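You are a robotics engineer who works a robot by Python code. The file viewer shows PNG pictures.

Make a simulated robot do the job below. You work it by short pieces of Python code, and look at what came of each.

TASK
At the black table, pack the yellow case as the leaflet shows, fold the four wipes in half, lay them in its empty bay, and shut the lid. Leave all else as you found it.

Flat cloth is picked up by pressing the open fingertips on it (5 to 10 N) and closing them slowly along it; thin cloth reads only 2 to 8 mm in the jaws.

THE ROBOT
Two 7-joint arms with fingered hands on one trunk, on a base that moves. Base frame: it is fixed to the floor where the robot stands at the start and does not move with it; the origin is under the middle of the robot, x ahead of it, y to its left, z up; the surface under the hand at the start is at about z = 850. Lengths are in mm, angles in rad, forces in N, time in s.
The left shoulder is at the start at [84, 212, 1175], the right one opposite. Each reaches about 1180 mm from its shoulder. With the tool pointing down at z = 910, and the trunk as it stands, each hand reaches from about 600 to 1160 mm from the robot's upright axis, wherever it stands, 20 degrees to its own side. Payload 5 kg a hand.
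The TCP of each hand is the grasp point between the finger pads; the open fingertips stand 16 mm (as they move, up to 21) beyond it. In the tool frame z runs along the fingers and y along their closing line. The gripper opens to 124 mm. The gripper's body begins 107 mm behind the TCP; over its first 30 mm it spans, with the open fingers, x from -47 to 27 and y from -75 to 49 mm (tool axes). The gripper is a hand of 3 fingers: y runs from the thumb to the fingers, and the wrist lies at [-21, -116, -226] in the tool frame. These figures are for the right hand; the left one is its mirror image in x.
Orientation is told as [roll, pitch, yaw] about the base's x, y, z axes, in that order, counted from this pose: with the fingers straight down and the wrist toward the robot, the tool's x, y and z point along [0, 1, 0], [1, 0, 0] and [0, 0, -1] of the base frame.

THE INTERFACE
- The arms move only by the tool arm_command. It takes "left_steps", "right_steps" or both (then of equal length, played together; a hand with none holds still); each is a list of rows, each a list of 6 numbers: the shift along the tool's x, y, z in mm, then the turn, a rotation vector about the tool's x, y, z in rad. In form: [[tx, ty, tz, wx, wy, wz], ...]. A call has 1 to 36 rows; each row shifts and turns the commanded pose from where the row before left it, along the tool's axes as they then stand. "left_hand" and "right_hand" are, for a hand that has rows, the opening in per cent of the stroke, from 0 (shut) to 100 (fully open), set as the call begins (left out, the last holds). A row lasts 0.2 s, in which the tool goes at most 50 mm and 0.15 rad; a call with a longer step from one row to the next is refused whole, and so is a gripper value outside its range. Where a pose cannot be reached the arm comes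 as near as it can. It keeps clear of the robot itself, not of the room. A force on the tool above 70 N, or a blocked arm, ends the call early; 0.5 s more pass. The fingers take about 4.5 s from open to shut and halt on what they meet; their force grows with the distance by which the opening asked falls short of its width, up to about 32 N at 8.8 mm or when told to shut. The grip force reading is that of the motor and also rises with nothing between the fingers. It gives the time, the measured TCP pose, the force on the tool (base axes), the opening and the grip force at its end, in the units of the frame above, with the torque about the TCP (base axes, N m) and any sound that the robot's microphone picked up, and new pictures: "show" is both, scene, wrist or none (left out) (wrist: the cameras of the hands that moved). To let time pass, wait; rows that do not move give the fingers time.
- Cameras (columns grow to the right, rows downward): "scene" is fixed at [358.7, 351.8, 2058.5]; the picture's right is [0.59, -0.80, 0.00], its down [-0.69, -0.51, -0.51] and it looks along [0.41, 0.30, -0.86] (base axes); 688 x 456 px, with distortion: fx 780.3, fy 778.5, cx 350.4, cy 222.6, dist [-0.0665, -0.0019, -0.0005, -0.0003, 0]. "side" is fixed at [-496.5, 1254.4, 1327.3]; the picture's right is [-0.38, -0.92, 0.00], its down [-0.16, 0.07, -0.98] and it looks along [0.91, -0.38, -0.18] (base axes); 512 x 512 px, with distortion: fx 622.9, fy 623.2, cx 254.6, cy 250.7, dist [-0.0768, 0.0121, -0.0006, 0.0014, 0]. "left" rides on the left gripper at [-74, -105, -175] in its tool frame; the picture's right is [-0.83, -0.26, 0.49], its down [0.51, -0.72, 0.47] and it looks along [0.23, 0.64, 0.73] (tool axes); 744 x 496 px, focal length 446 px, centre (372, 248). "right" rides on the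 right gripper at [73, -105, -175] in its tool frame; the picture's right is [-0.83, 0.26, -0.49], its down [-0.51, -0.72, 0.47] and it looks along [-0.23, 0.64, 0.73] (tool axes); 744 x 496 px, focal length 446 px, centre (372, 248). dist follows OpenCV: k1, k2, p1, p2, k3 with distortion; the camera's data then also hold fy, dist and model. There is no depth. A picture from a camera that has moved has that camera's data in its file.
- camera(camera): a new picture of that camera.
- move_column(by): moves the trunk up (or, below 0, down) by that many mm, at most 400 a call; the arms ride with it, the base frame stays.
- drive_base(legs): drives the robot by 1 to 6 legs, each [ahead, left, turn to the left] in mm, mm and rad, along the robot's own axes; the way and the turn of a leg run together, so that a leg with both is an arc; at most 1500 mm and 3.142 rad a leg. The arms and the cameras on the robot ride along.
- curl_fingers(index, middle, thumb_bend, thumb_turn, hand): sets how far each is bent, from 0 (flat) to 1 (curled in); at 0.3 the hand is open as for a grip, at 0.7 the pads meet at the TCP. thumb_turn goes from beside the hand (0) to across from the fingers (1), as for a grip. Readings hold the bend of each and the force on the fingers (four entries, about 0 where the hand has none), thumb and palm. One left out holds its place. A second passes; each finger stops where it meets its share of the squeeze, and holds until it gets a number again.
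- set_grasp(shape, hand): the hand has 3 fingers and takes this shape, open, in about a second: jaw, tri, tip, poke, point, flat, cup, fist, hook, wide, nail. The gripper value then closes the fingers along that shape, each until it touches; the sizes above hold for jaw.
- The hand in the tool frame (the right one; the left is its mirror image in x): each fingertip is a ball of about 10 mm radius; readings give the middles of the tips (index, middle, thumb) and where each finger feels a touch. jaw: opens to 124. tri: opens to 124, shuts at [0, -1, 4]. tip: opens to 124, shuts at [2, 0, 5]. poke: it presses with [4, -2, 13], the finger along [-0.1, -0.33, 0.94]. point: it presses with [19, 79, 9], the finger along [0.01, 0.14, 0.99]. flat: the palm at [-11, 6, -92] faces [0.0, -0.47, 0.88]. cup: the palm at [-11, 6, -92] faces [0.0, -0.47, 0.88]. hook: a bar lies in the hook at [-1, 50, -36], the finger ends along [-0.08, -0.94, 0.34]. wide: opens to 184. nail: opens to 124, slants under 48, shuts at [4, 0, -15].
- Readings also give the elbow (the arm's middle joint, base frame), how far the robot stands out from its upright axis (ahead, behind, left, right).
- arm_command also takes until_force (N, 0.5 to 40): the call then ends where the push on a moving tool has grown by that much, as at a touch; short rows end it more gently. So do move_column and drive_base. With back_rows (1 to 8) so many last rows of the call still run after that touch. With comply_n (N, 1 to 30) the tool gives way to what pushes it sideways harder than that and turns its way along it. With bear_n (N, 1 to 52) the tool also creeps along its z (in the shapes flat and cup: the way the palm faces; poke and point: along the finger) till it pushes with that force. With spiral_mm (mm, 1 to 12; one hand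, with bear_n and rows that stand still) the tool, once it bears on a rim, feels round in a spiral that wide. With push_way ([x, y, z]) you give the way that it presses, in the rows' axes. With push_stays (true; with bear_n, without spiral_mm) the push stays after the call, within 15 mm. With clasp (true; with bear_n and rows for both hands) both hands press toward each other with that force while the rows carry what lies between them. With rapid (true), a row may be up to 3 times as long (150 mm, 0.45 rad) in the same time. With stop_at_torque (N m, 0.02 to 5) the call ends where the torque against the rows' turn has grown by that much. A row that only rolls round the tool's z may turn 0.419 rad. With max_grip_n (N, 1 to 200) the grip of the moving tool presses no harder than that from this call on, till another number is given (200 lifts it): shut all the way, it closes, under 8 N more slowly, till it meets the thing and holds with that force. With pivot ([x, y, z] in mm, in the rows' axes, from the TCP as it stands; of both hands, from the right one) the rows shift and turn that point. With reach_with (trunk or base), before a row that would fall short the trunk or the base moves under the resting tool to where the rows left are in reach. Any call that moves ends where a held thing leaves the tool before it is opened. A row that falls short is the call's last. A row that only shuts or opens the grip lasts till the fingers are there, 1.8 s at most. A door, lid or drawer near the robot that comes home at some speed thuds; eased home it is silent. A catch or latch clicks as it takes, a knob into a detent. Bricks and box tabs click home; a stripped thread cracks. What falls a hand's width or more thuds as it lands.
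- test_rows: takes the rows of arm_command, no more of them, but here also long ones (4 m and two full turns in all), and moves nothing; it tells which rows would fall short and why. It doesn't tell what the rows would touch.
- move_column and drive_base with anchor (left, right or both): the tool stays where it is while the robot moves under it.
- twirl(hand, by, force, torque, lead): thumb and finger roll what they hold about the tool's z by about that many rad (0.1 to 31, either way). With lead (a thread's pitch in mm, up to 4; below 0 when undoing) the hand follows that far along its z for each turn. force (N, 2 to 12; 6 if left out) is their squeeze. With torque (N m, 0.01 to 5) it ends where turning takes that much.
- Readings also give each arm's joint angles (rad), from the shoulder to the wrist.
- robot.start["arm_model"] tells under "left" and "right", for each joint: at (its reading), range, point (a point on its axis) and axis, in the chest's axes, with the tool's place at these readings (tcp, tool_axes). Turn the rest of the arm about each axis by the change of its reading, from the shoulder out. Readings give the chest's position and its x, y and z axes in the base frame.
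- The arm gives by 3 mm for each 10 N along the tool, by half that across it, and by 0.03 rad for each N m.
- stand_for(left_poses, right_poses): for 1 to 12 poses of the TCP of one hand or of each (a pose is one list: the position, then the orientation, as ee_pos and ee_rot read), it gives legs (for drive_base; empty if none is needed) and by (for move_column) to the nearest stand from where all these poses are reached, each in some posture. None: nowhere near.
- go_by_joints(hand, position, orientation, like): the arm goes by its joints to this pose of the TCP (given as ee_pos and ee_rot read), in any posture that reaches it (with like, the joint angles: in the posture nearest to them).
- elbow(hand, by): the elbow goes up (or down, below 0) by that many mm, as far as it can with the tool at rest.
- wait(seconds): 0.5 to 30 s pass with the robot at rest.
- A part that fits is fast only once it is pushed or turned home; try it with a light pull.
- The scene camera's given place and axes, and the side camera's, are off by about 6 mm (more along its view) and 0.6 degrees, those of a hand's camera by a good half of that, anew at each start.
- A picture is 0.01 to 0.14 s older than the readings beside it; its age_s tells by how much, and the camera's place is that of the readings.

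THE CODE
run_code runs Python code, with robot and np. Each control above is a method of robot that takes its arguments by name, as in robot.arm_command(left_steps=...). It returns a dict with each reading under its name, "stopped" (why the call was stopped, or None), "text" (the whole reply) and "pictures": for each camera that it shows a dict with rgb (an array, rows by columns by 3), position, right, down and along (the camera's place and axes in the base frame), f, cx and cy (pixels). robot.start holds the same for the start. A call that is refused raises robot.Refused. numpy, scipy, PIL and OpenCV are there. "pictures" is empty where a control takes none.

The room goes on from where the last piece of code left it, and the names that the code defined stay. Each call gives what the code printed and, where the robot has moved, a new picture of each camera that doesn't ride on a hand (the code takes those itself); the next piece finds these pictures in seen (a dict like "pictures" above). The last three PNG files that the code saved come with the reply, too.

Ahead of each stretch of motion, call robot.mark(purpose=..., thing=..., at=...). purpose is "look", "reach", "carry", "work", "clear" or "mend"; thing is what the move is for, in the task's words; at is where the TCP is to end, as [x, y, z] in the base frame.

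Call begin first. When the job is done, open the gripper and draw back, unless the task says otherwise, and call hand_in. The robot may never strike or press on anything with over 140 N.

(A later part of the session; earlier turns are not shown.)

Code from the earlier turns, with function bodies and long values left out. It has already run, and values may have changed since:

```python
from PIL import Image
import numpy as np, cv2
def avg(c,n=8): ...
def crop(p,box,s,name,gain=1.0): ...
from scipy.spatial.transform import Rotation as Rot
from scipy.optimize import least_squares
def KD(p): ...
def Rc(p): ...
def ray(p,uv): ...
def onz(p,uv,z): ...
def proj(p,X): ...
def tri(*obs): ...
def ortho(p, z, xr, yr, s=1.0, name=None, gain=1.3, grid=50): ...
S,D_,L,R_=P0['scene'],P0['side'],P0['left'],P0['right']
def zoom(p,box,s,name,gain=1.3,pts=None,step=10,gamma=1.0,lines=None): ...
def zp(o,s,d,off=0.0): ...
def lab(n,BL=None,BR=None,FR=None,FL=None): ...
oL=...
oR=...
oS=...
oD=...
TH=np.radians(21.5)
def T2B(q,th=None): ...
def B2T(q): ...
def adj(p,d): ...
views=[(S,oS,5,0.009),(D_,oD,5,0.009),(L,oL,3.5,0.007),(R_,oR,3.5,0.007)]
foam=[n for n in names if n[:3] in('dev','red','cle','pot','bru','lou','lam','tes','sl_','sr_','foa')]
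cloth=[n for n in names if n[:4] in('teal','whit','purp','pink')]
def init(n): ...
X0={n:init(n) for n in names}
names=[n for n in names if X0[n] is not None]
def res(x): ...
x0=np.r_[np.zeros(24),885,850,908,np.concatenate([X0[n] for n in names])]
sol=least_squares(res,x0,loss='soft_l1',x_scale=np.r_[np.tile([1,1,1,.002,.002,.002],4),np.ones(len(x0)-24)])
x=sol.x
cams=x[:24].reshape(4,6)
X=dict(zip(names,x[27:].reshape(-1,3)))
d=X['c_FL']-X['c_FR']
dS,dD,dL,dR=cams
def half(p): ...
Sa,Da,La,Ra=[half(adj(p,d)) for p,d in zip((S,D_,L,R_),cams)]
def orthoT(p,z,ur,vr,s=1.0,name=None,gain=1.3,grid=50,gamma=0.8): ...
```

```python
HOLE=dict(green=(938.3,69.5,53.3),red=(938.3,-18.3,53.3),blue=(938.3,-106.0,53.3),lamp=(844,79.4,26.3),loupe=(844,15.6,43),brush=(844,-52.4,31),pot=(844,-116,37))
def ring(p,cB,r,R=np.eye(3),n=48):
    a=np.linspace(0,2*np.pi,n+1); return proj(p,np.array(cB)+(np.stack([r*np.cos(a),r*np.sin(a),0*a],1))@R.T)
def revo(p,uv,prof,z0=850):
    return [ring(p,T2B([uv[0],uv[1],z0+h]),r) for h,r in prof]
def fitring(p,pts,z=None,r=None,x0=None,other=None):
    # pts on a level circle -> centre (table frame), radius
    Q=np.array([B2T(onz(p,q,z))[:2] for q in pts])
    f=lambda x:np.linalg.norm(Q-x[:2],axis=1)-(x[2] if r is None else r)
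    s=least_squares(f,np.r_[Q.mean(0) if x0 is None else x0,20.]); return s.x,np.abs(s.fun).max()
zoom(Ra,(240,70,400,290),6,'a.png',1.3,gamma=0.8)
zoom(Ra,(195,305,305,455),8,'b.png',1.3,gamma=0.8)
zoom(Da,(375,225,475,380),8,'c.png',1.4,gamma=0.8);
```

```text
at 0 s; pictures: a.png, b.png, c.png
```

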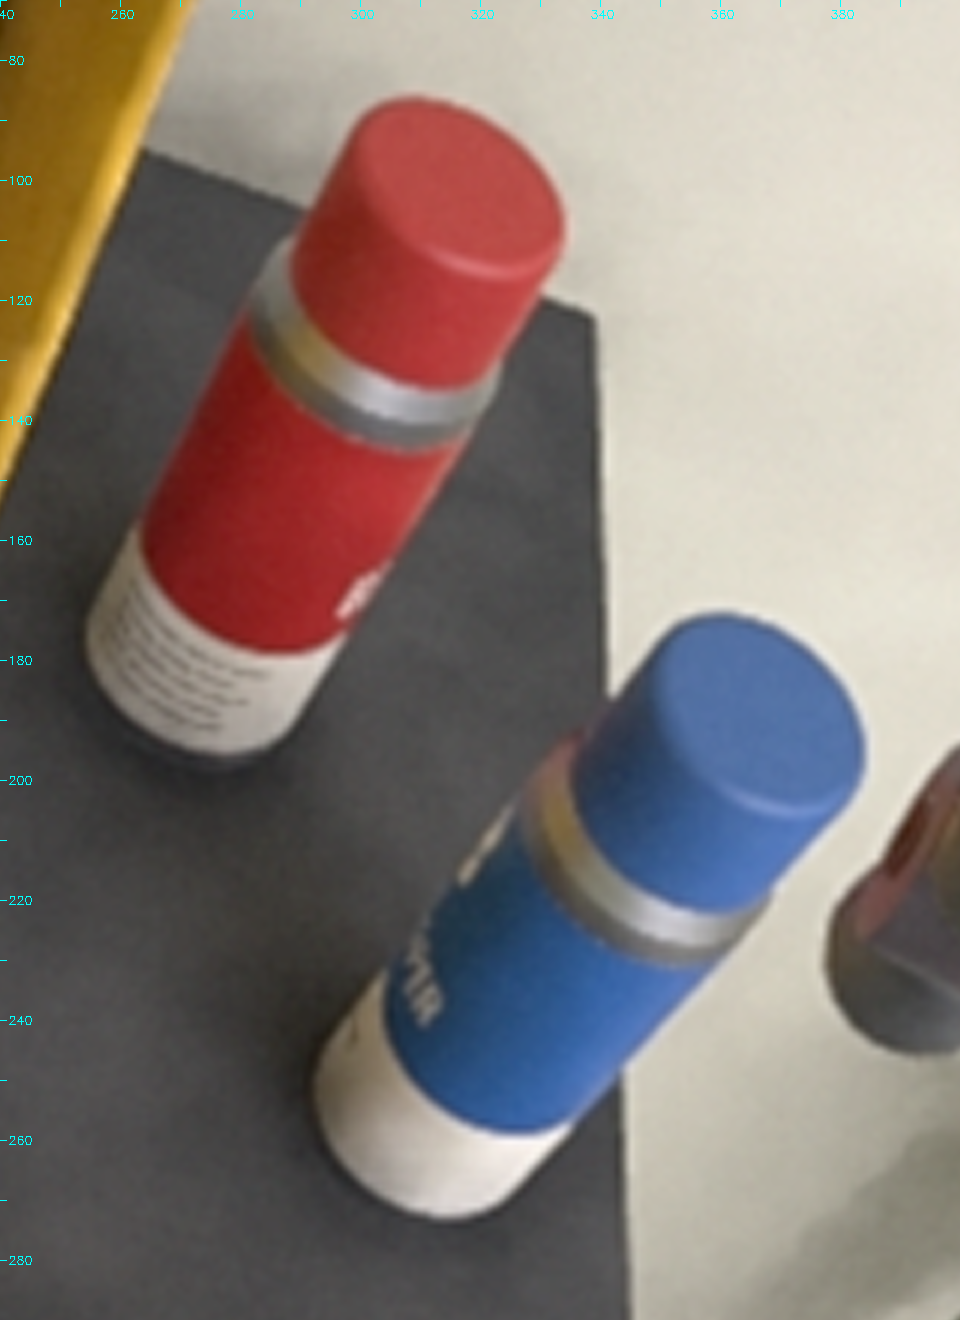

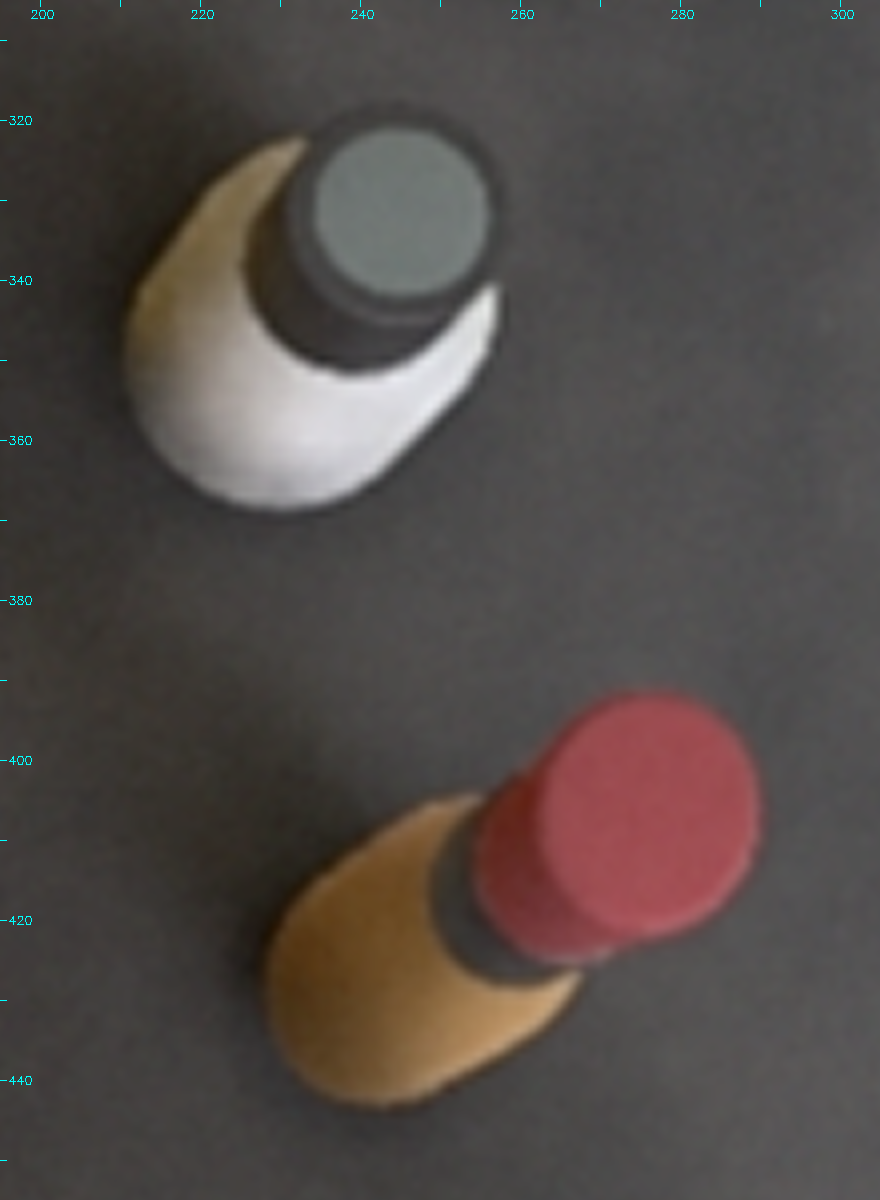

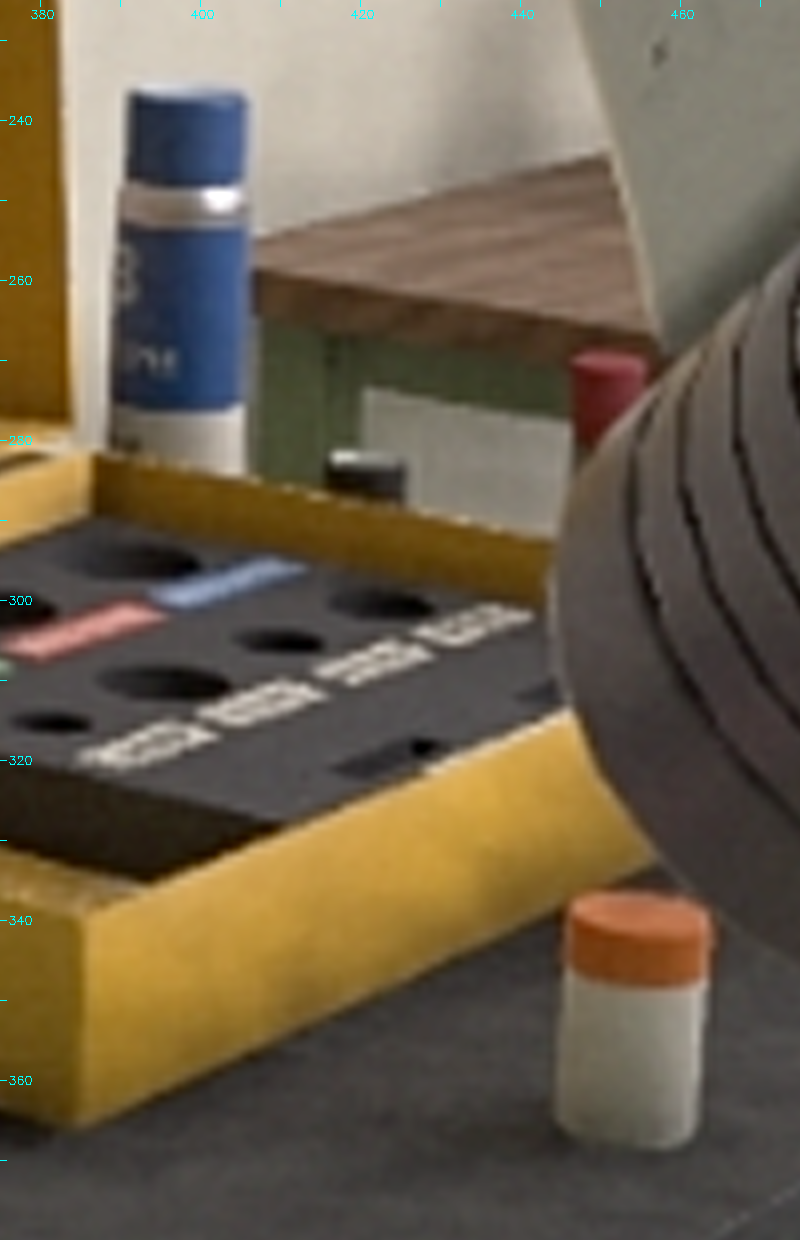

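```python
def Z(o,s,pts): return [(o[0]+a/s,o[1]+b/s) for a,b in pts]
bt=Z((240,70),6,[(722,612),(780,628),(835,680),(865,745),(848,792),(800,810),(740,797),(680,745),(657,680),(675,630)])
rt=Z((240,70),6,[(415,96),(480,112),(540,165),(565,220),(548,260),(500,272),(440,258),(380,205),(357,150),(375,108)])
bb=Z((240,70),6,[(314,1085),(325,1135),(365,1190),(420,1217),(470,1215),(505,1193)])
rb=Z((240,70),6,[(87,635),(100,680),(140,725),(200,752),(250,752),(285,733)])
for z in (1005,1010,1015,1019): print(z,fitring(Ra,bt,z),fitring(Ra,rt,z))
for z in (850,855,860): print(z,fitring(Ra,bb,z),fitring(Ra,rb,z))
lt=Z((195,305),8,[(402,127),(490,212),(402,296),(315,212),(462,150),(340,270)])
lb=Z((195,305),8,[(124,365),(140,430),(190,485),(280,511),(350,497),(385,470)])
print('loupe',fitring(Ra,lt,910),fitring(Ra,lb,850))
brt=Z((195,305),8,[(655,691),(760,810),(650,938),(540,820),(730,725),(572,905)])
brb=Z((195,305),8,[(266,985),(280,1045),(325,1092),(385,1106),(430,1098),(285,915)])
print('brush',fitring(Ra,brt,957),fitring(Ra,brb,850))
# kinematics
AM=robot.start['arm_model']
def fk(side,q,allp=False):
    m=AM[side]; R=np.eye(3); t=np.zeros(3); pts=[]; axs=[]
    for i in range(7):
        a=np.array(m['axis'][i]);a/=np.linalg.norm(a); p=np.array(m['point'][i])
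        pts.append(R@p+t); axs.append(R@a)
        Ri=Rot.from_rotvec(a*(q[i]-m['at'][i])).as_matrix()
        t=R@(p-Ri@p)+t; R=R@Ri
    Rt=R@np.array(m['tool_axes']).T; pt=R@np.array(m['tcp'])+t
    return (pt,Rt,np.array(pts),np.array(axs)) if allp else (pt,Rt)
R0=np.array([[0,1,0],[1,0,0],[0,0,-1.]]).T
def eul2R(e): return Rot.from_euler('xyz',e).as_matrix()@R0
def R2eul(R): return Rot.from_matrix(R@R0.T).as_euler('xyz')
st=robot.start
C=np.array(st['chest axes']).T; cp=np.array(st['chest position'])
for s in('left','right'):
    p,R,pts,axs=fk(s,st[s+'_joint angles'],True); print(C@p+cp,R2eul(C@R)*1000); print((pts@C.T+cp))
    print(((pts@C.T+cp)-(C@p+cp))@(C@R))
```

```text
1005 (array([1058.5, -312.6,   22.8]), np.float64(0.6211859325833409)) (array([1173.2, -250.8,   23.2]), np.float64(1.0608247893805007))
1010 (array([1053.9, -309.5,   22.4]), np.float64(0.6121454102700064)) (array([1166.8, -248.6,   22.9]), np.float64(1.0453859177322329))
1015 (array([1049.2, -306.5,   22.1]), np.float64(0.6031048878715737)) (array([1160.5, -246.4,   22.5]), np.float64(1.0299470460885694))
1019 (array([1045.5, -304. ,   21.8]), np.float64(0.5958724698815097)) (array([1155.4, -244.7,   22.2]), np.float64(1.0175959487719162))
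850 (array([1050.7, -308.4,   26.3]), np.float64(0.5182038109226816)) (array([1164.6, -248.7,   27. ]), np.float64(0.13940462875839899))
855 (array([1047.6, -306.3,   26. ]), np.float64(0.5130067681448729)) (array([1160.3, -247.2,   26.8]), np.float64(0.13800654602917461))
860 (array([1044.4, -304.2,   25.7]), np.float64(0.5078097254331588)) (array([1156. , -245.7,   26.5]), np.float64(0.13660846323406517))
loupe (array([ 907.5, -212.6,   11.3]), np.float64(0.13954465757795909)) (array([ 906.6, -212.6,   21.3]), np.float64(0.21785698530588604))
brush (array([ 824.4, -233.3,   12.8]), np.float64(0.36860520403400976)) (array([ 825.9, -234.9,   16.2]), np.float64(0.15208678868558678))
[ 448.7  485.6 1207.8] [4.  6.9 1.3]
[[  83.5  127.9 1174.9]
 [  83.5  211.7 1174.9]
 [  68.   353.3 1157.4]
 [  56.5  689.5 1142. ]
 [ 153.8  652.1 1244. ]
 [ 334.4  505.9 1434.1]
 [ 367.2  506.2 1390. ]]
[[-357.4 -365.4   34. ]
 [-273.6 -365.3   34.3]
 [-132.  -380.5   52.6]
 [ 204.1 -391.5   69.3]
 [ 167.  -294.9  -33.5]
 [  21.3 -115.9 -225.5]
 [  21.4  -82.7 -181.5]]
[ 826.   100.1 1186.1] [ 0.1 -5.2 -0.9]
[[  83.5 -128.  1174.9]
 [  83.5 -211.7 1174.9]
 [ 214.3 -253.2 1217.3]
 [ 528.4 -315.6 1321.5]
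 [ 607.8 -198.6 1357. ]
 [ 709.1   78.9 1411. ]
 [ 742.5   78.8 1367.2]]
[[-228.8 -742.3    7.3]
 [-312.5 -742.3    7.3]
 [-353.9 -611.3  -34.3]
 [-416.  -296.6 -137. ]
 [-298.9 -217.1 -172. ]
 [ -21.3 -115.8 -225.5]
 [ -21.4  -82.6 -181.5]]
at 0 s; pictures: none, as the robot has not moved
```

```python
from scipy.spatial.transform import Slerp
ST=dict(robot.start)
def upd(r):
    ST.update({k:v for k,v in r.items() if k not in('pictures','text','stopped')}); return r
def pose(s): return np.array(ST[s+'_ee_pos'],float),eul2R(ST[s+'_ee_rot'])
RzT=Rot.from_euler('z',TH).as_matrix()
def RT(yaw=0,pitch=0,roll=0):
    # tool orientation: table-frame yaw (deg); pitch>0: fingers lean away from the wrist (forward); roll>0: fingers lean to the left
    return RzT@Rot.from_euler('z',yaw,degrees=True).as_matrix()@Rot.from_euler('x',roll,degrees=True).as_matrix()@Rot.from_euler('y',-pitch,degrees=True).as_matrix()@R0
def W(u,v,z,yaw=0,pitch=0,roll=0): return (T2B([u,v,z]),RT(yaw,pitch,roll))
def rows_from(poses):
    out=[]
    for (p0,Ra_),(p1,Rb_) in zip(poses[:-1],poses[1:]):
        out.append([float(a) for a in np.r_[Ra_.T@(p1-p0),Rot.from_matrix(Ra_.T@Rb_).as_rotvec()]])
    return out
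r=robot.test_rows(right_steps=rows_from([pose('right'),W(950,-290,1100),W(1047,-305,1060),W(1047,-305,990)]))
print(r.keys());print(r['text'])
def PL(w): return [float(a) for a in np.r_[w[0],R2eul(w[1])]]
r=robot.stand_for(right_poses=[PL(W(1158,-246,990,-10)),PL(W(1047,-305,990)),PL(W(938,69,1000)),PL(W(645,-122,895)),PL(W(624,-2,940)),PL(W(844,79,945))],left_poses=[PL(W(1270,372,895,-20)),PL(W(592,178,895,-40))])
print(r['text'])
r=robot.stand_for(right_poses=[PL(W(1158,-246,990,-10)),PL(W(1047,-305,990)),PL(W(938,69,1000)),PL(W(645,-122,895)),PL(W(624,-2,940)),PL(W(844,79,945)),PL(W(592,178,895,40))])
print(r['text'])
```

```text
dict_keys(['stopped', 'text', 'right hand would fall short', 'right fingertips at the last pose, as now bent (base frame)', 'pictures'])
right hand would fall short: row 2, 3 (row 2: joint 7 at its end (1 is at the shoulder); short by 31.0 mm and 0.0 rad; no clear posture reaches the last pose from here; it does with the base 100.0 mm ahead and 0.0 to the left; it does with the tool turned by [0.192, -0.489, 0.0] rad about the base axes; with reach_with the robot looks for a place from which the rows are in reach)
right fingertips at the last pose, as now bent (base frame): [[1149.0, 135.0, 986.0], [1159.0, 112.0, 985.0], [1019.0, 74.0, 988.0]]
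legs: [[225.0, 675.0, 0.0], [0.0, 0.0, 0.262]]
by: 100.0
legs: [[225.0, 0.0, 0.0]]
by: 0.0
at 0 s; pictures: scene, side
```

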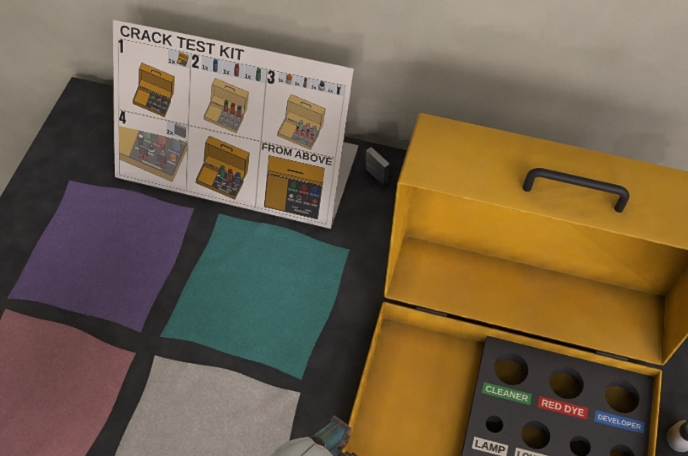

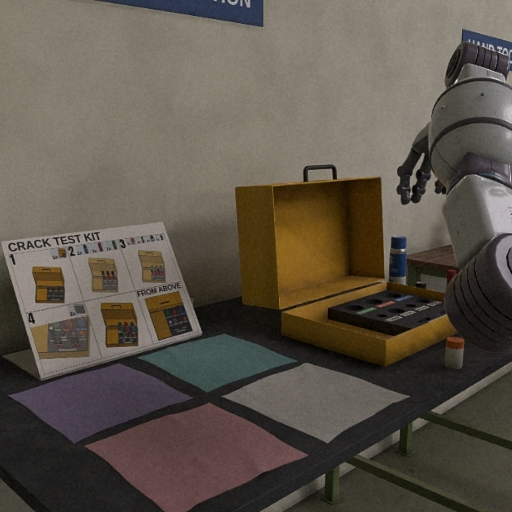

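```python
np.set_printoptions(precision=2,suppress=True,linewidth=170)
def chestpose(base=None,st=None):
    st=ST if st is None else st
    C=np.array(st['chest axes']).T; cp=np.array(st['chest position'],float)
    if base is None: return cp,C
    x,y,h=st['robot x, y, heading']; Rh=Rot.from_euler('z',h).as_matrix()
    cl=Rh.T@(cp-[x,y,0]); Cl=Rh.T@C
    Rn=Rot.from_euler('z',base[2]).as_matrix()
    return Rn@cl+[base[0],base[1],0],Rn@Cl
def BT(u,v,hdeg):
    b=T2B([u,v,0]); return (b[0],b[1],TH+np.radians(hdeg))
def ik(side,w,q0,ch,qref=None,iters=60,knull=0.0):
    cp,C=ch; pt=C.T@(w[0]-cp); Rt=C.T@w[1]
    rg=np.array(AM[side]['range']); q=np.array(q0,float)
    for it in range(iters):
        p,R,pts,axs=fk(side,q,True)
        e=np.r_[(pt-p)/300,Rot.from_matrix(Rt@R.T).as_rotvec()]
        J=np.vstack([np.cross(axs,p-pts).T/300,axs.T])
        Ji=J.T@np.linalg.inv(J@J.T+1e-3*np.eye(6))
        dq=Ji@e
        if knull and it<iters-10:
            mid=rg.mean(1); hw=(rg[:,1]-rg[:,0])/2
            g=-((q-mid)/hw)**5 if qref is None else (qref-q)
            dq+=knull*(np.eye(7)-Ji@J)@g
        n=np.abs(dq).max()
        if n>0.3: dq*=0.3/n
        q=np.clip(q+dq,rg[:,0],rg[:,1])
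        if n<1e-4: break
    p,R,pts,axs=fk(side,q,True)
    return q,np.linalg.norm(pt-p),np.linalg.norm(Rot.from_matrix(Rt@R.T).as_rotvec()),B2T(pts@C.T+cp)
qr=np.array(ST['right_joint angles']); ql=np.array(ST['left_joint angles'])
qr2=qr.copy(); qr2[4]+=np.pi; qr2[5]*=-1; qr2[6]+=np.pi
print(fk('right',qr)[0],fk('right',qr2)[0],qr2)
tg=dict(blue=W(1047,-305,990),red=W(1158,-246,990,-10),hb=W(938,-106,1000),hg=W(938,69,1000),hgu=W(938,69,1070),brush=W(824,-233,940),loupe=W(907,-212,900),b1=W(645,-122,895),lamp=W(624,-2,940),pot=W(592,178,895,40),hl=W(844,79,945),s=W(749,37,900))
for base in [BT(150,100,0),BT(150,-50,0),BT(200,80,-21.5)]:
    print(base); ch=chestpose(base)
    for n,w in tg.items():
        a=ik('right',w,qr,ch,knull=0.3); b=ik('right',w,qr2,ch,knull=0.3)
        print(n,a[0],round(a[1]),a[3][3].round(),'|',b[0],round(b[1]),b[3][3].round())
```

```text
[646.68 100.13 398.41] [646.8  100.24 398.5 ] [ 2.44  0.29 -1.5   1.48  1.25 -1.51  1.18]
(np.float64(102.91251252487395), np.float64(148.01694080684706), np.float64(0.3752457891787809))
blue [ 2.15  0.99 -1.52  1.46 -1.88  1.07 -2.6 ] 0 [ 522. -493. 1184.] | [ 1.92  0.96 -1.18  1.46  1.14 -1.2   0.48] 0 [ 527. -486. 1129.]
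red [ 2.2   0.69 -1.62  1.1  -1.9   1.07 -2.46] 0 [ 621. -389. 1203.] | [ 1.99  0.67 -1.21  1.1   1.   -1.23  0.6 ] 0 [ 626. -381. 1136.]
hb [ 2.17  0.92 -1.52  1.9  -2.06  1.29 -2.1 ] 0 [ 547. -473. 1192.] | [ 2.01  0.91 -1.32  1.9   1.03 -1.38  0.99] 0 [ 550. -469. 1149.]
hg [ 2.25  0.61 -1.63  1.84 -2.08  1.36 -1.84] 0 [ 640. -356. 1227.] | [ 2.12  0.61 -1.46  1.84  0.99 -1.46  1.24] 0 [ 644. -355. 1177.]
hgu [ 2.33  0.6  -1.58  1.81 -1.99  1.41 -1.9 ] 0 [ 636. -353. 1260.] | [ 2.22  0.6  -1.44  1.81  1.09 -1.5   1.2 ] 0 [ 644. -351. 1221.]
brush [ 1.92  1.3  -1.37  2.16 -2.12  1.2  -2.2 ] 0 [ 391. -564. 1150.] | [ 1.79  1.29 -1.22  2.16  1.01 -1.23  0.92] 0 [ 391. -562. 1133.]
loupe [ 1.97  1.13 -1.5   1.95 -2.16  1.12 -2.2 ] 0 [ 463. -531. 1143.] | [ 1.78  1.12 -1.25  1.95  0.95 -1.19  0.89] 0 [ 460. -527. 1104.]
b1 [ 1.8   1.31 -1.42  2.51 -2.38  1.42 -1.77] 62 [ 383. -565. 1130.] | [ 1.72  1.3  -1.33  2.51  0.76 -1.43  1.35] 62 [ 381. -565. 1120.]
lamp [ 2.21  0.91 -1.69  2.51 -2.23  1.62 -1.38] 74 [ 551. -468. 1199.] | [ 2.13  0.91 -1.61  2.51  0.9  -1.66  1.73] 72 [ 550. -470. 1175.]
pot [ 2.06  0.55 -1.68  2.51 -2.35  1.36 -1.79] 1 [ 655. -333. 1144.] | [ 1.94  0.56 -1.58  2.51  0.78 -1.43  1.28] 1 [ 648. -336. 1099.]
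hl [ 2.21  0.65 -1.68  2.09 -2.18  1.42 -1.63] 0 [ 632. -373. 1207.] | [ 2.08  0.65 -1.54  2.09  0.91 -1.51  1.44] 0 [ 632. -375. 1160.]
s [ 2.13  0.78 -1.71  2.34 -2.31  1.49 -1.51] 0 [ 596. -423. 1174.] | [ 2.    0.79 -1.57  2.34  0.8  -1.56  1.56] 0 [ 591. -425. 1131.]
(np.float64(157.88769653351855), np.float64(8.454305609543368), np.float64(0.3752457891787809))
blue [ 2.18  0.83 -1.57  1.56 -1.99  1.14 -2.32] 0 [ 578. -593. 1195.] | [ 1.97  0.81 -1.26  1.56  1.04 -1.28  0.74] 0 [ 582. -586. 1133.]
red [ 2.22  0.53 -1.66  1.15 -1.97  1.13 -2.24] 0 [ 659. -473. 1214.] | [ 2.02  0.51 -1.28  1.15  0.93 -1.29  0.81] 0 [ 663. -467. 1141.]
hb [ 2.24  0.66 -1.62  1.86 -2.08  1.35 -1.87] 0 [ 628. -526. 1222.] | [ 2.1   0.65 -1.44  1.86  0.99 -1.45  1.21] 0 [ 632. -524. 1173.]
hg [ 2.31  0.31 -1.69  1.67 -2.04  1.37 -1.7 ] 0 [ 690. -374. 1256.] | [ 2.17  0.31 -1.53  1.67  0.99 -1.49  1.37] 0 [ 696. -376. 1200.]
hgu [ 2.38  0.31 -1.64  1.65 -1.96  1.42 -1.76] 0 [ 683. -373. 1290.] | [ 2.27  0.31 -1.51  1.65  1.09 -1.52  1.34] 0 [ 692. -373. 1247.]
brush [ 2.06  1.02 -1.53  2.21 -2.21  1.36 -1.89] 0 [ 511. -651. 1161.] | [ 1.93  1.01 -1.38  2.21  0.91 -1.42  1.21] 0 [ 510. -649. 1129.]
loupe [ 2.06  0.89 -1.6   1.98 -2.24  1.25 -1.92] 0 [ 560. -610. 1153.] | [ 1.87  0.88 -1.37  1.99  0.85 -1.35  1.13] 0 [ 555. -607. 1100.]
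b1 [ 2.16  0.79 -1.79  2.51 -2.35  1.6  -1.32] 34 [ 591. -579. 1181.] | [ 2.04  0.81 -1.67  2.51  0.77 -1.67  1.76] 33 [ 585. -584. 1141.]
lamp [ 2.39  0.4  -1.82  2.48 -2.09  1.61 -1.03] 0 [ 670. -417. 1288.] | [ 2.31  0.42 -1.75  2.48  1.02 -1.69  2.07] 0 [ 675. -425. 1251.]
pot [ 2.18  0.16 -1.75  2.27 -2.29  1.34 -1.6 ] 0 [ 708. -305. 1197.] | [ 2.03  0.18 -1.64  2.27  0.81 -1.45  1.44] 0 [ 705. -314. 1131.]
hl [ 2.29  0.32 -1.76  1.91 -2.12  1.43 -1.47] 0 [ 691. -377. 1245.] | [ 2.16  0.33 -1.62  1.91  0.94 -1.54  1.6 ] 0 [ 694. -384. 1189.]
s [ 2.27  0.39 -1.83  2.18 -2.21  1.49 -1.27] 0 [ 683. -412. 1231.] | [ 2.13  0.41 -1.7   2.18  0.88 -1.6   1.79] 0 [ 683. -422. 1174.]
(np.float64(156.76341545846114), np.float64(147.7336507834214), np.float64(0.0))
blue [ 2.2   0.52 -1.61  1.37 -1.83  1.02 -2.57] 0 [ 523. -497. 1209.] | [ 1.98  0.49 -1.25  1.37  1.1  -1.21  0.49] 0 [ 529. -489. 1124.]
red [ 2.21  0.2  -1.66  0.95 -1.84  1.03 -2.48] 0 [ 616. -376. 1214.] | [ 2.03  0.18 -1.26  0.96  0.99 -1.2   0.57] 0 [ 621. -370. 1143.]
hb [ 2.24  0.45 -1.61  1.8  -2.02  1.22 -2.06] 0 [ 545. -473. 1227.] | [ 2.08  0.44 -1.41  1.8   1.02 -1.36  1.  ] 0 [ 550. -471. 1160.]
hg [ 2.3   0.14 -1.65  1.71 -2.03  1.28 -1.83] 0 [ 625. -348. 1256.] | [ 2.15  0.14 -1.5   1.72  1.01 -1.41  1.23] 0 [ 631. -351. 1192.]
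hgu [ 2.36  0.14 -1.58  1.69 -1.94  1.33 -1.89] 0 [ 618. -346. 1289.] | [ 2.25  0.13 -1.46  1.69  1.11 -1.44  1.2 ] 0 [ 628. -347. 1241.]
brush [ 2.1   0.82 -1.57  2.1  -2.12  1.18 -2.13] 0 [ 406. -579. 1168.] | [ 1.92  0.81 -1.35  2.1   0.98 -1.3   0.93] 0 [ 406. -574. 1111.]
loupe [ 2.1   0.66 -1.65  1.88 -2.15  1.09 -2.14] 0 [ 473. -539. 1165.] | [ 1.87  0.64 -1.36  1.88  0.91 -1.25  0.88] 0 [ 467. -532. 1081.]
b1 [ 2.04  0.79 -1.66  2.51 -2.37  1.44 -1.69] 22 [ 417. -572. 1141.] | [ 1.92  0.79 -1.55  2.51  0.76 -1.5   1.39] 21 [ 411. -571. 1105.]
lamp [ 2.31  0.4  -1.75  2.51 -2.19  1.53 -1.3 ] 23 [ 556. -456. 1252.] | [ 2.22  0.42 -1.68  2.51  0.93 -1.6   1.79] 23 [ 557. -461. 1216.]
pot [ 2.13  0.1  -1.72  2.4  -2.32  1.28 -1.78] 0 [ 638. -336. 1171.] | [ 1.99  0.12 -1.64  2.4   0.81 -1.39  1.26] 0 [ 631. -341. 1109.]
hl [ 2.27  0.18 -1.71  1.97 -2.14  1.34 -1.61] 0 [ 619. -366. 1239.] | [ 2.13  0.19 -1.58  1.97  0.93 -1.46  1.45] 0 [ 620. -372. 1176.]
s [ 2.22  0.3  -1.78  2.24 -2.26  1.41 -1.46] 0 [ 592. -417. 1213.] | [ 2.08  0.32 -1.65  2.24  0.83 -1.52  1.58] 0 [ 587. -424. 1151.]
at 0 s; pictures: none, as the robot has not moved
```

```python
for uv in [(331,502),(405,453)]: print('foot',B2T(onz(Da,uv,0)))
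for uv in [(356,460),(512,523),(428,415),(512,449)]: print('rail z=200',B2T(onz(Da,uv,200)),'z=250',B2T(onz(Da,uv,250)))
print('edge',[B2T(onz(Da,uv,850)) for uv in [(243,510),(480,370),(0,465),(50,511)]],[B2T(onz(Ra,uv,850)) for uv in [(339,122),(350,440)]],[B2T(onz(La,uv,850)) for uv in [(590,495),(743,318)]], B2T(onz(Sa,(72,77),850)))
def emul(w,base):
    x,y,h=ST['robot x, y, heading']
    Rr=Rot.from_euler('z',h-base[2]).as_matrix()
    return (Rr@(w[0]-[base[0],base[1],0])+[x,y,0],Rr@w[1])
def trows(side,ws,base=None):
    if base is not None: ws=[emul(w,base) for w in ws]
    r=robot.test_rows(**{side+'_steps':rows_from([pose(side)]+ws)})
    return r['text'].split('\n')[0]
for bx in (190,210,230):
    base=(bx,0,0)
    print(bx,trows('right',[W(1047,-305,1060,-10),W(1047,-305,995,-10),W(1047,-305,1090,-10),W(900,-230,1090),W(938,-106,1050),W(938,-106,1000),W(930,-106,1060),W(930,-260,1080),W(1158,-250,1060,-10),W(1158,-246,995,-10)],base))
    print(bx,trows('right',[W(900,-230,1090),W(938,69,1050,10),W(938,69,1000,10),W(800,69,1080,20),W(592,178,1000,40),W(592,178,895,40),W(700,0,1000,40),W(844,-116,940,30),W(824,-233,1000),W(824,-233,940),W(624,-2,1000,30),W(624,-2,940,30),W(645,-122,1000,0),W(645,-122,895,0),W(749,-72,900,0)],base))
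zoom(Da,(280,380,512,512),5,'a.png',1.5,gamma=0.8);
```

```text
foot [1278.05 -295.63    0.  ]
foot [1281.41 -802.18    0.  ]
rail z=200 [1186.32 -314.49  200.  ] z=250 [1133.8  -240.75  250.  ]
rail z=200 [ 626.37 -332.69  200.  ] z=250 [ 598.65 -258.15  250.  ]
rail z=200 [1191.59 -815.48  200.  ] z=250 [1138.83 -719.54  250.  ]
rail z=200 [ 818.09 -773.25  200.  ] z=250 [ 781.88 -679.19  250.  ]
edge [array([530.62, 852.45, 850.  ]), array([537.43, 167.85, 850.  ]), array([ 863.92, 1036.75,  850.  ]), array([ 703.45, 1036.66,  850.  ])] [array([1336.18, -360.32,  850.  ]), array([ 814.48, -359.91,  850.  ])] [array([534.19, 278.59, 850.  ]), array([538.25,  45.88, 850.  ])] [1336.64 1035.15  850.  ]
190 every row is in reach
190 every row is in reach
210 every row is in reach
210 every row is in reach
230 every row is in reach
230 right hand would fall short: row 5, 6, 7 (row 5: the arm would meet the other arm; short by 14.0 mm and 0.017 rad; another posture of the arm reaches the last pose; with reach_with the robot looks for a place from which the rows are in reach)
at 0 s; pictures: scene, side, a.png
```

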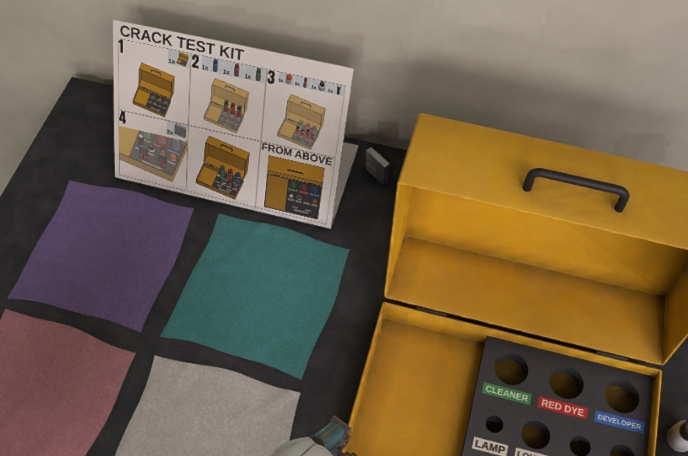

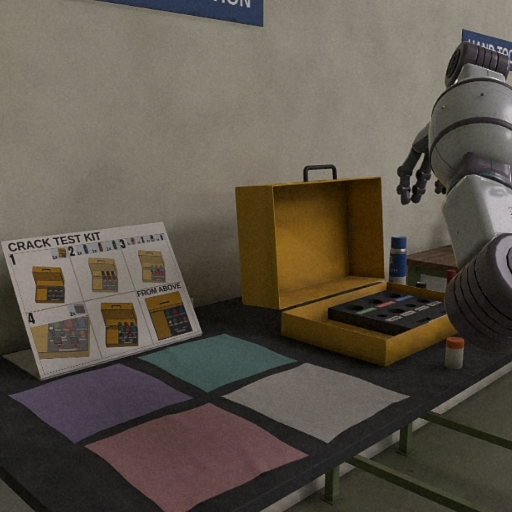

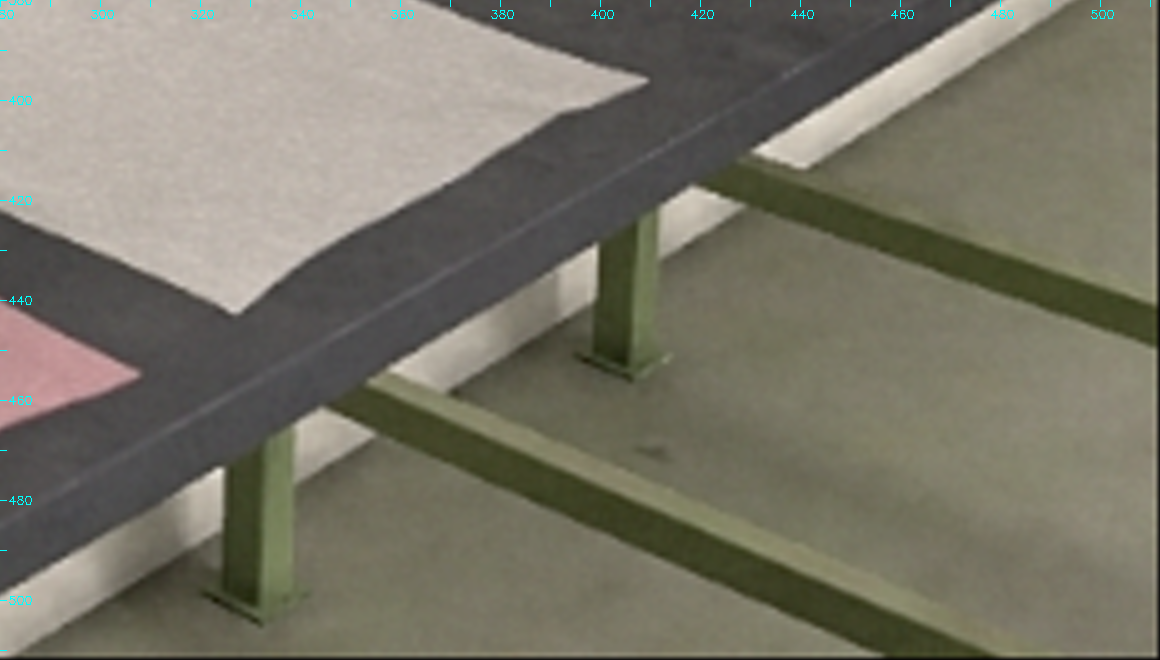

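```python
for base in [BT(100,0,0),BT(120,-60,0),BT(130,-120,0),BT(140,-60,-10)]:
    print(np.round(base,3))
    print(' R',trows('right',[pose('right'),W(1047,-305,1060,-5),W(1047,-305,995,-5),W(1047,-305,1090,-5),W(900,-230,1090),W(938,-106,1050),W(938,-106,1000),W(930,-106,1060),W(930,-260,1080),W(1158,-250,1060,-10),W(1158,-246,995,-10)],base))
    print(' R',trows('right',[pose('right'),W(938,69,1050,10),W(938,69,1000,10),W(824,-233,1060),W(824,-233,940),W(907,-212,1000),W(907,-212,900),W(645,-122,1000,0),W(645,-122,895,0),W(749,-72,900,0)],base))
    print(' L',trows('left',[W(592,178,1000,-60),W(592,178,895,-60),W(592,178,1000,-60),W(844,-116,960,-40),W(844,-116,900,-40),W(624,-2,1030,-50),W(624,-2,940,-50),W(844,79,1000,-30),W(844,79,945,-30)],base))
```

```text
[93.04 36.65  0.38]
 R every row is in reach
 R every row is in reach
 L every row is in reach
[133.64 -11.85   0.38]
 R every row is in reach
 R every row is in reach
 L every row is in reach
[164.93 -64.     0.38]
 R every row is in reach
 R every row is in reach
 L every row is in reach
[152.25  -4.51   0.2 ]
 R every row is in reach
 R every row is in reach
 L left hand would fall short: row 1, 2, 3, 4, 6, 7, 8 (row 1: joint 4 at its end (1 is at the shoulder); short by 47.0 mm and 0.14 rad; another posture of the arm reaches the last pose; with reach_with the robot looks for a place from which the rows are in reach)
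at 0 s; pictures: scene, side
```

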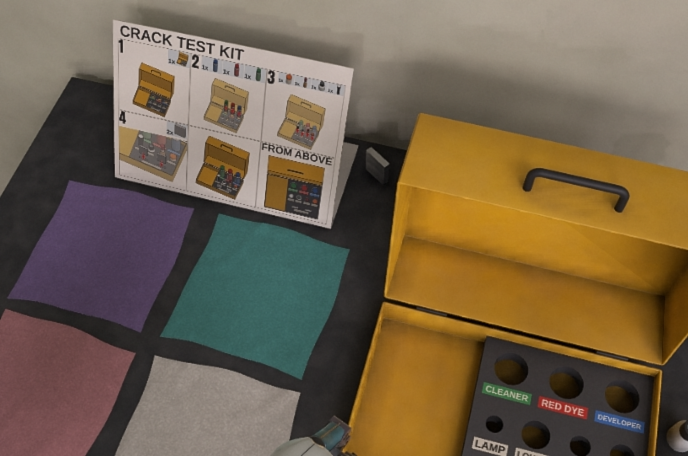

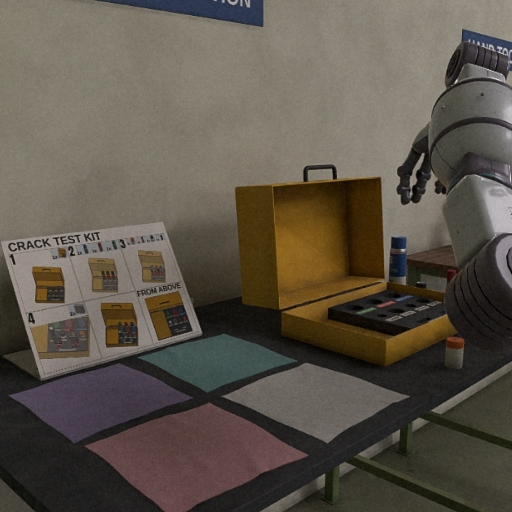

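```python
def leg_to(base):
    x,y,h=ST['robot x, y, heading']; dth=base[2]-h
    d=np.array([base[0]-x,base[1]-y]); a=-(h+dth/2)
    d=np.array([[np.cos(a),-np.sin(a)],[np.sin(a),np.cos(a)]])@d/np.sinc(dth/2/np.pi)
    return [float(d[0]),float(d[1]),float(dth)]
def mark(purpose,thing,w): robot.mark(purpose=purpose,thing=thing,at=[float(a) for a in (w[0] if isinstance(w,tuple) else w)])
def show(s):
    p,R=pose(s); e=Rot.from_matrix(RzT.T@R@R0.T).as_euler('ZXY',degrees=True)
    print(s,'T',B2T(p).round(1),'yaw/pitch/roll',np.round([e[0],-e[2],e[1]],1),'F',(RzT.T@np.array(ST[s+'_ft_force'])).round(1),'open',ST[s+'_opening'],'grip',ST[s+'_gripper_force'],'q',np.round(ST[s+'_joint angles'],2),'elb',B2T(ST[s+'_elbow']).round())
mark('reach','blue can',W(1047,-305,995))
r=upd(robot.drive_base(legs=[leg_to(BT(120,-60,0))],anchor='right'))
print(r['text']);show('left');show('right')
```

```text
time_s: 3.9
left_ee_pos: [365.7, 606.8, 1207.7]
left_ee_rot: [0.003, 0.005, 0.385]
left_ft_force: [0.0, 0.2, 0.0]
left_wrist_torque: [-0.03, 0.0, -0.02]
left_opening: 123.6
left_gripper_force: 0.0
left_shape: jaw
left_bend: [0.3, 0.3, 0.3, 0.97]
left_finger forces: [0.1, 0.0, 0.1, 0.0, 0.0, 0.0]
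left_fingertips: [[-8.3, 71.2, 3.9], [16.1, 71.3, 4.2], [-0.2, -71.7, 1.8]]
left_joint angles: [-0.171, 1.407, 1.529, 2.243, 1.644, -1.723, 0.513]
left_elbow: [-74.1, 649.0, 1141.8]
right_ee_pos: [826.4, 106.1, 1186.6]
right_ee_rot: [0.002, 0.0, 0.007]
right_ft_force: [-0.2, -0.1, 0.0]
right_wrist_torque: [0.03, -0.04, 0.01]
right_opening: 123.6
right_gripper_force: 0.0
right_shape: jaw
right_bend: [0.3, 0.3, 0.3, 0.97]
right_finger forces: [0.0, 0.0, 0.1, 0.0, 0.0, 0.0]
right_fingertips: [[9.2, 71.3, 4.3], [-15.6, 72.6, 4.9], [-0.9, -71.9, 1.8]]
right_joint angles: [2.501, 0.799, -1.485, 2.023, -1.829, 1.777, -1.627]
right_elbow: [715.0, -348.1, 1311.1]
trunk travel left (down, up): [-369.0, 195.0]
robot x, y, heading: [131.2, -13.9, 0.382]
stands out: [780.0, 280.0, 770.0, 610.0]
chest position: [192.9, 13.2, 1185.5]
chest axes: [[0.7904, 0.3185, -0.5233], [-0.3738, 0.9275, -0.0001], [0.4853, 0.1957, 0.8522]]
left T [ 562.6  430.5 1207.7] yaw/pitch/roll [ 0.6 -0.3  0.2] F [0.1 0.2 0. ] open 123.6 grip 0.0 q [-0.17  1.41  1.53  2.24  1.64 -1.72  0.51] elb [ 169.  631. 1142.]
right T [ 807.8 -204.2 1186.6] yaw/pitch/roll [-21.1   0.    0.1] F [-0.2 -0.   0. ] open 123.6 grip 0.0 q [ 2.5   0.8  -1.48  2.02 -1.83  1.78 -1.63] elb [ 538. -586. 1311.]
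at 4 s; pictures: scene, side
```

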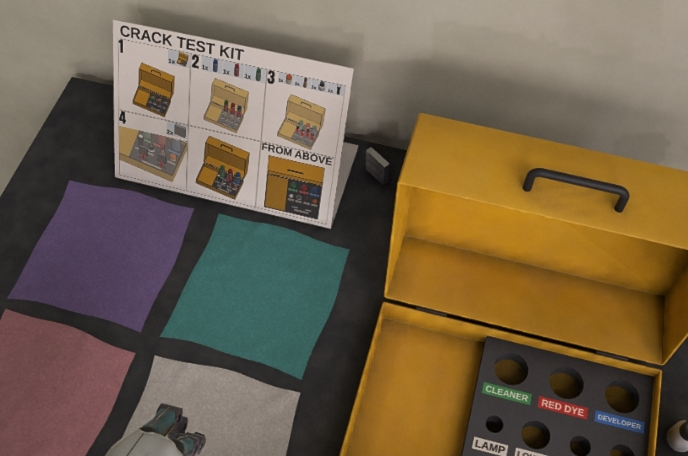

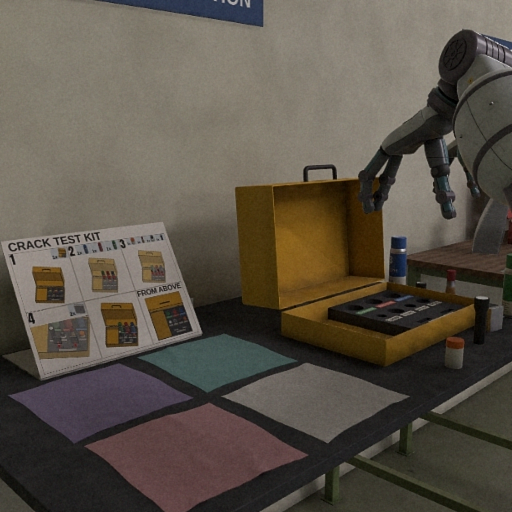

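```python
def fixed(c,n=4):
    p=avg(c,n); return half(adj(p,dS if c=='scene' else dD))
D1=fixed('side',8); L1=avg('left',4); R1=avg('right',4)
zoom(D1,(400,190,512,380),6,'a.png',1.5,gamma=0.8)
zoom(L1,(0,0,744,496),1.6,'b.png',1.2,gamma=0.8,step=20)
zoom(D1,(340,20,512,260),5,'c.png',1.5,gamma=0.8);
```

```text
at 4 s; pictures: a.png, b.png, c.png
```

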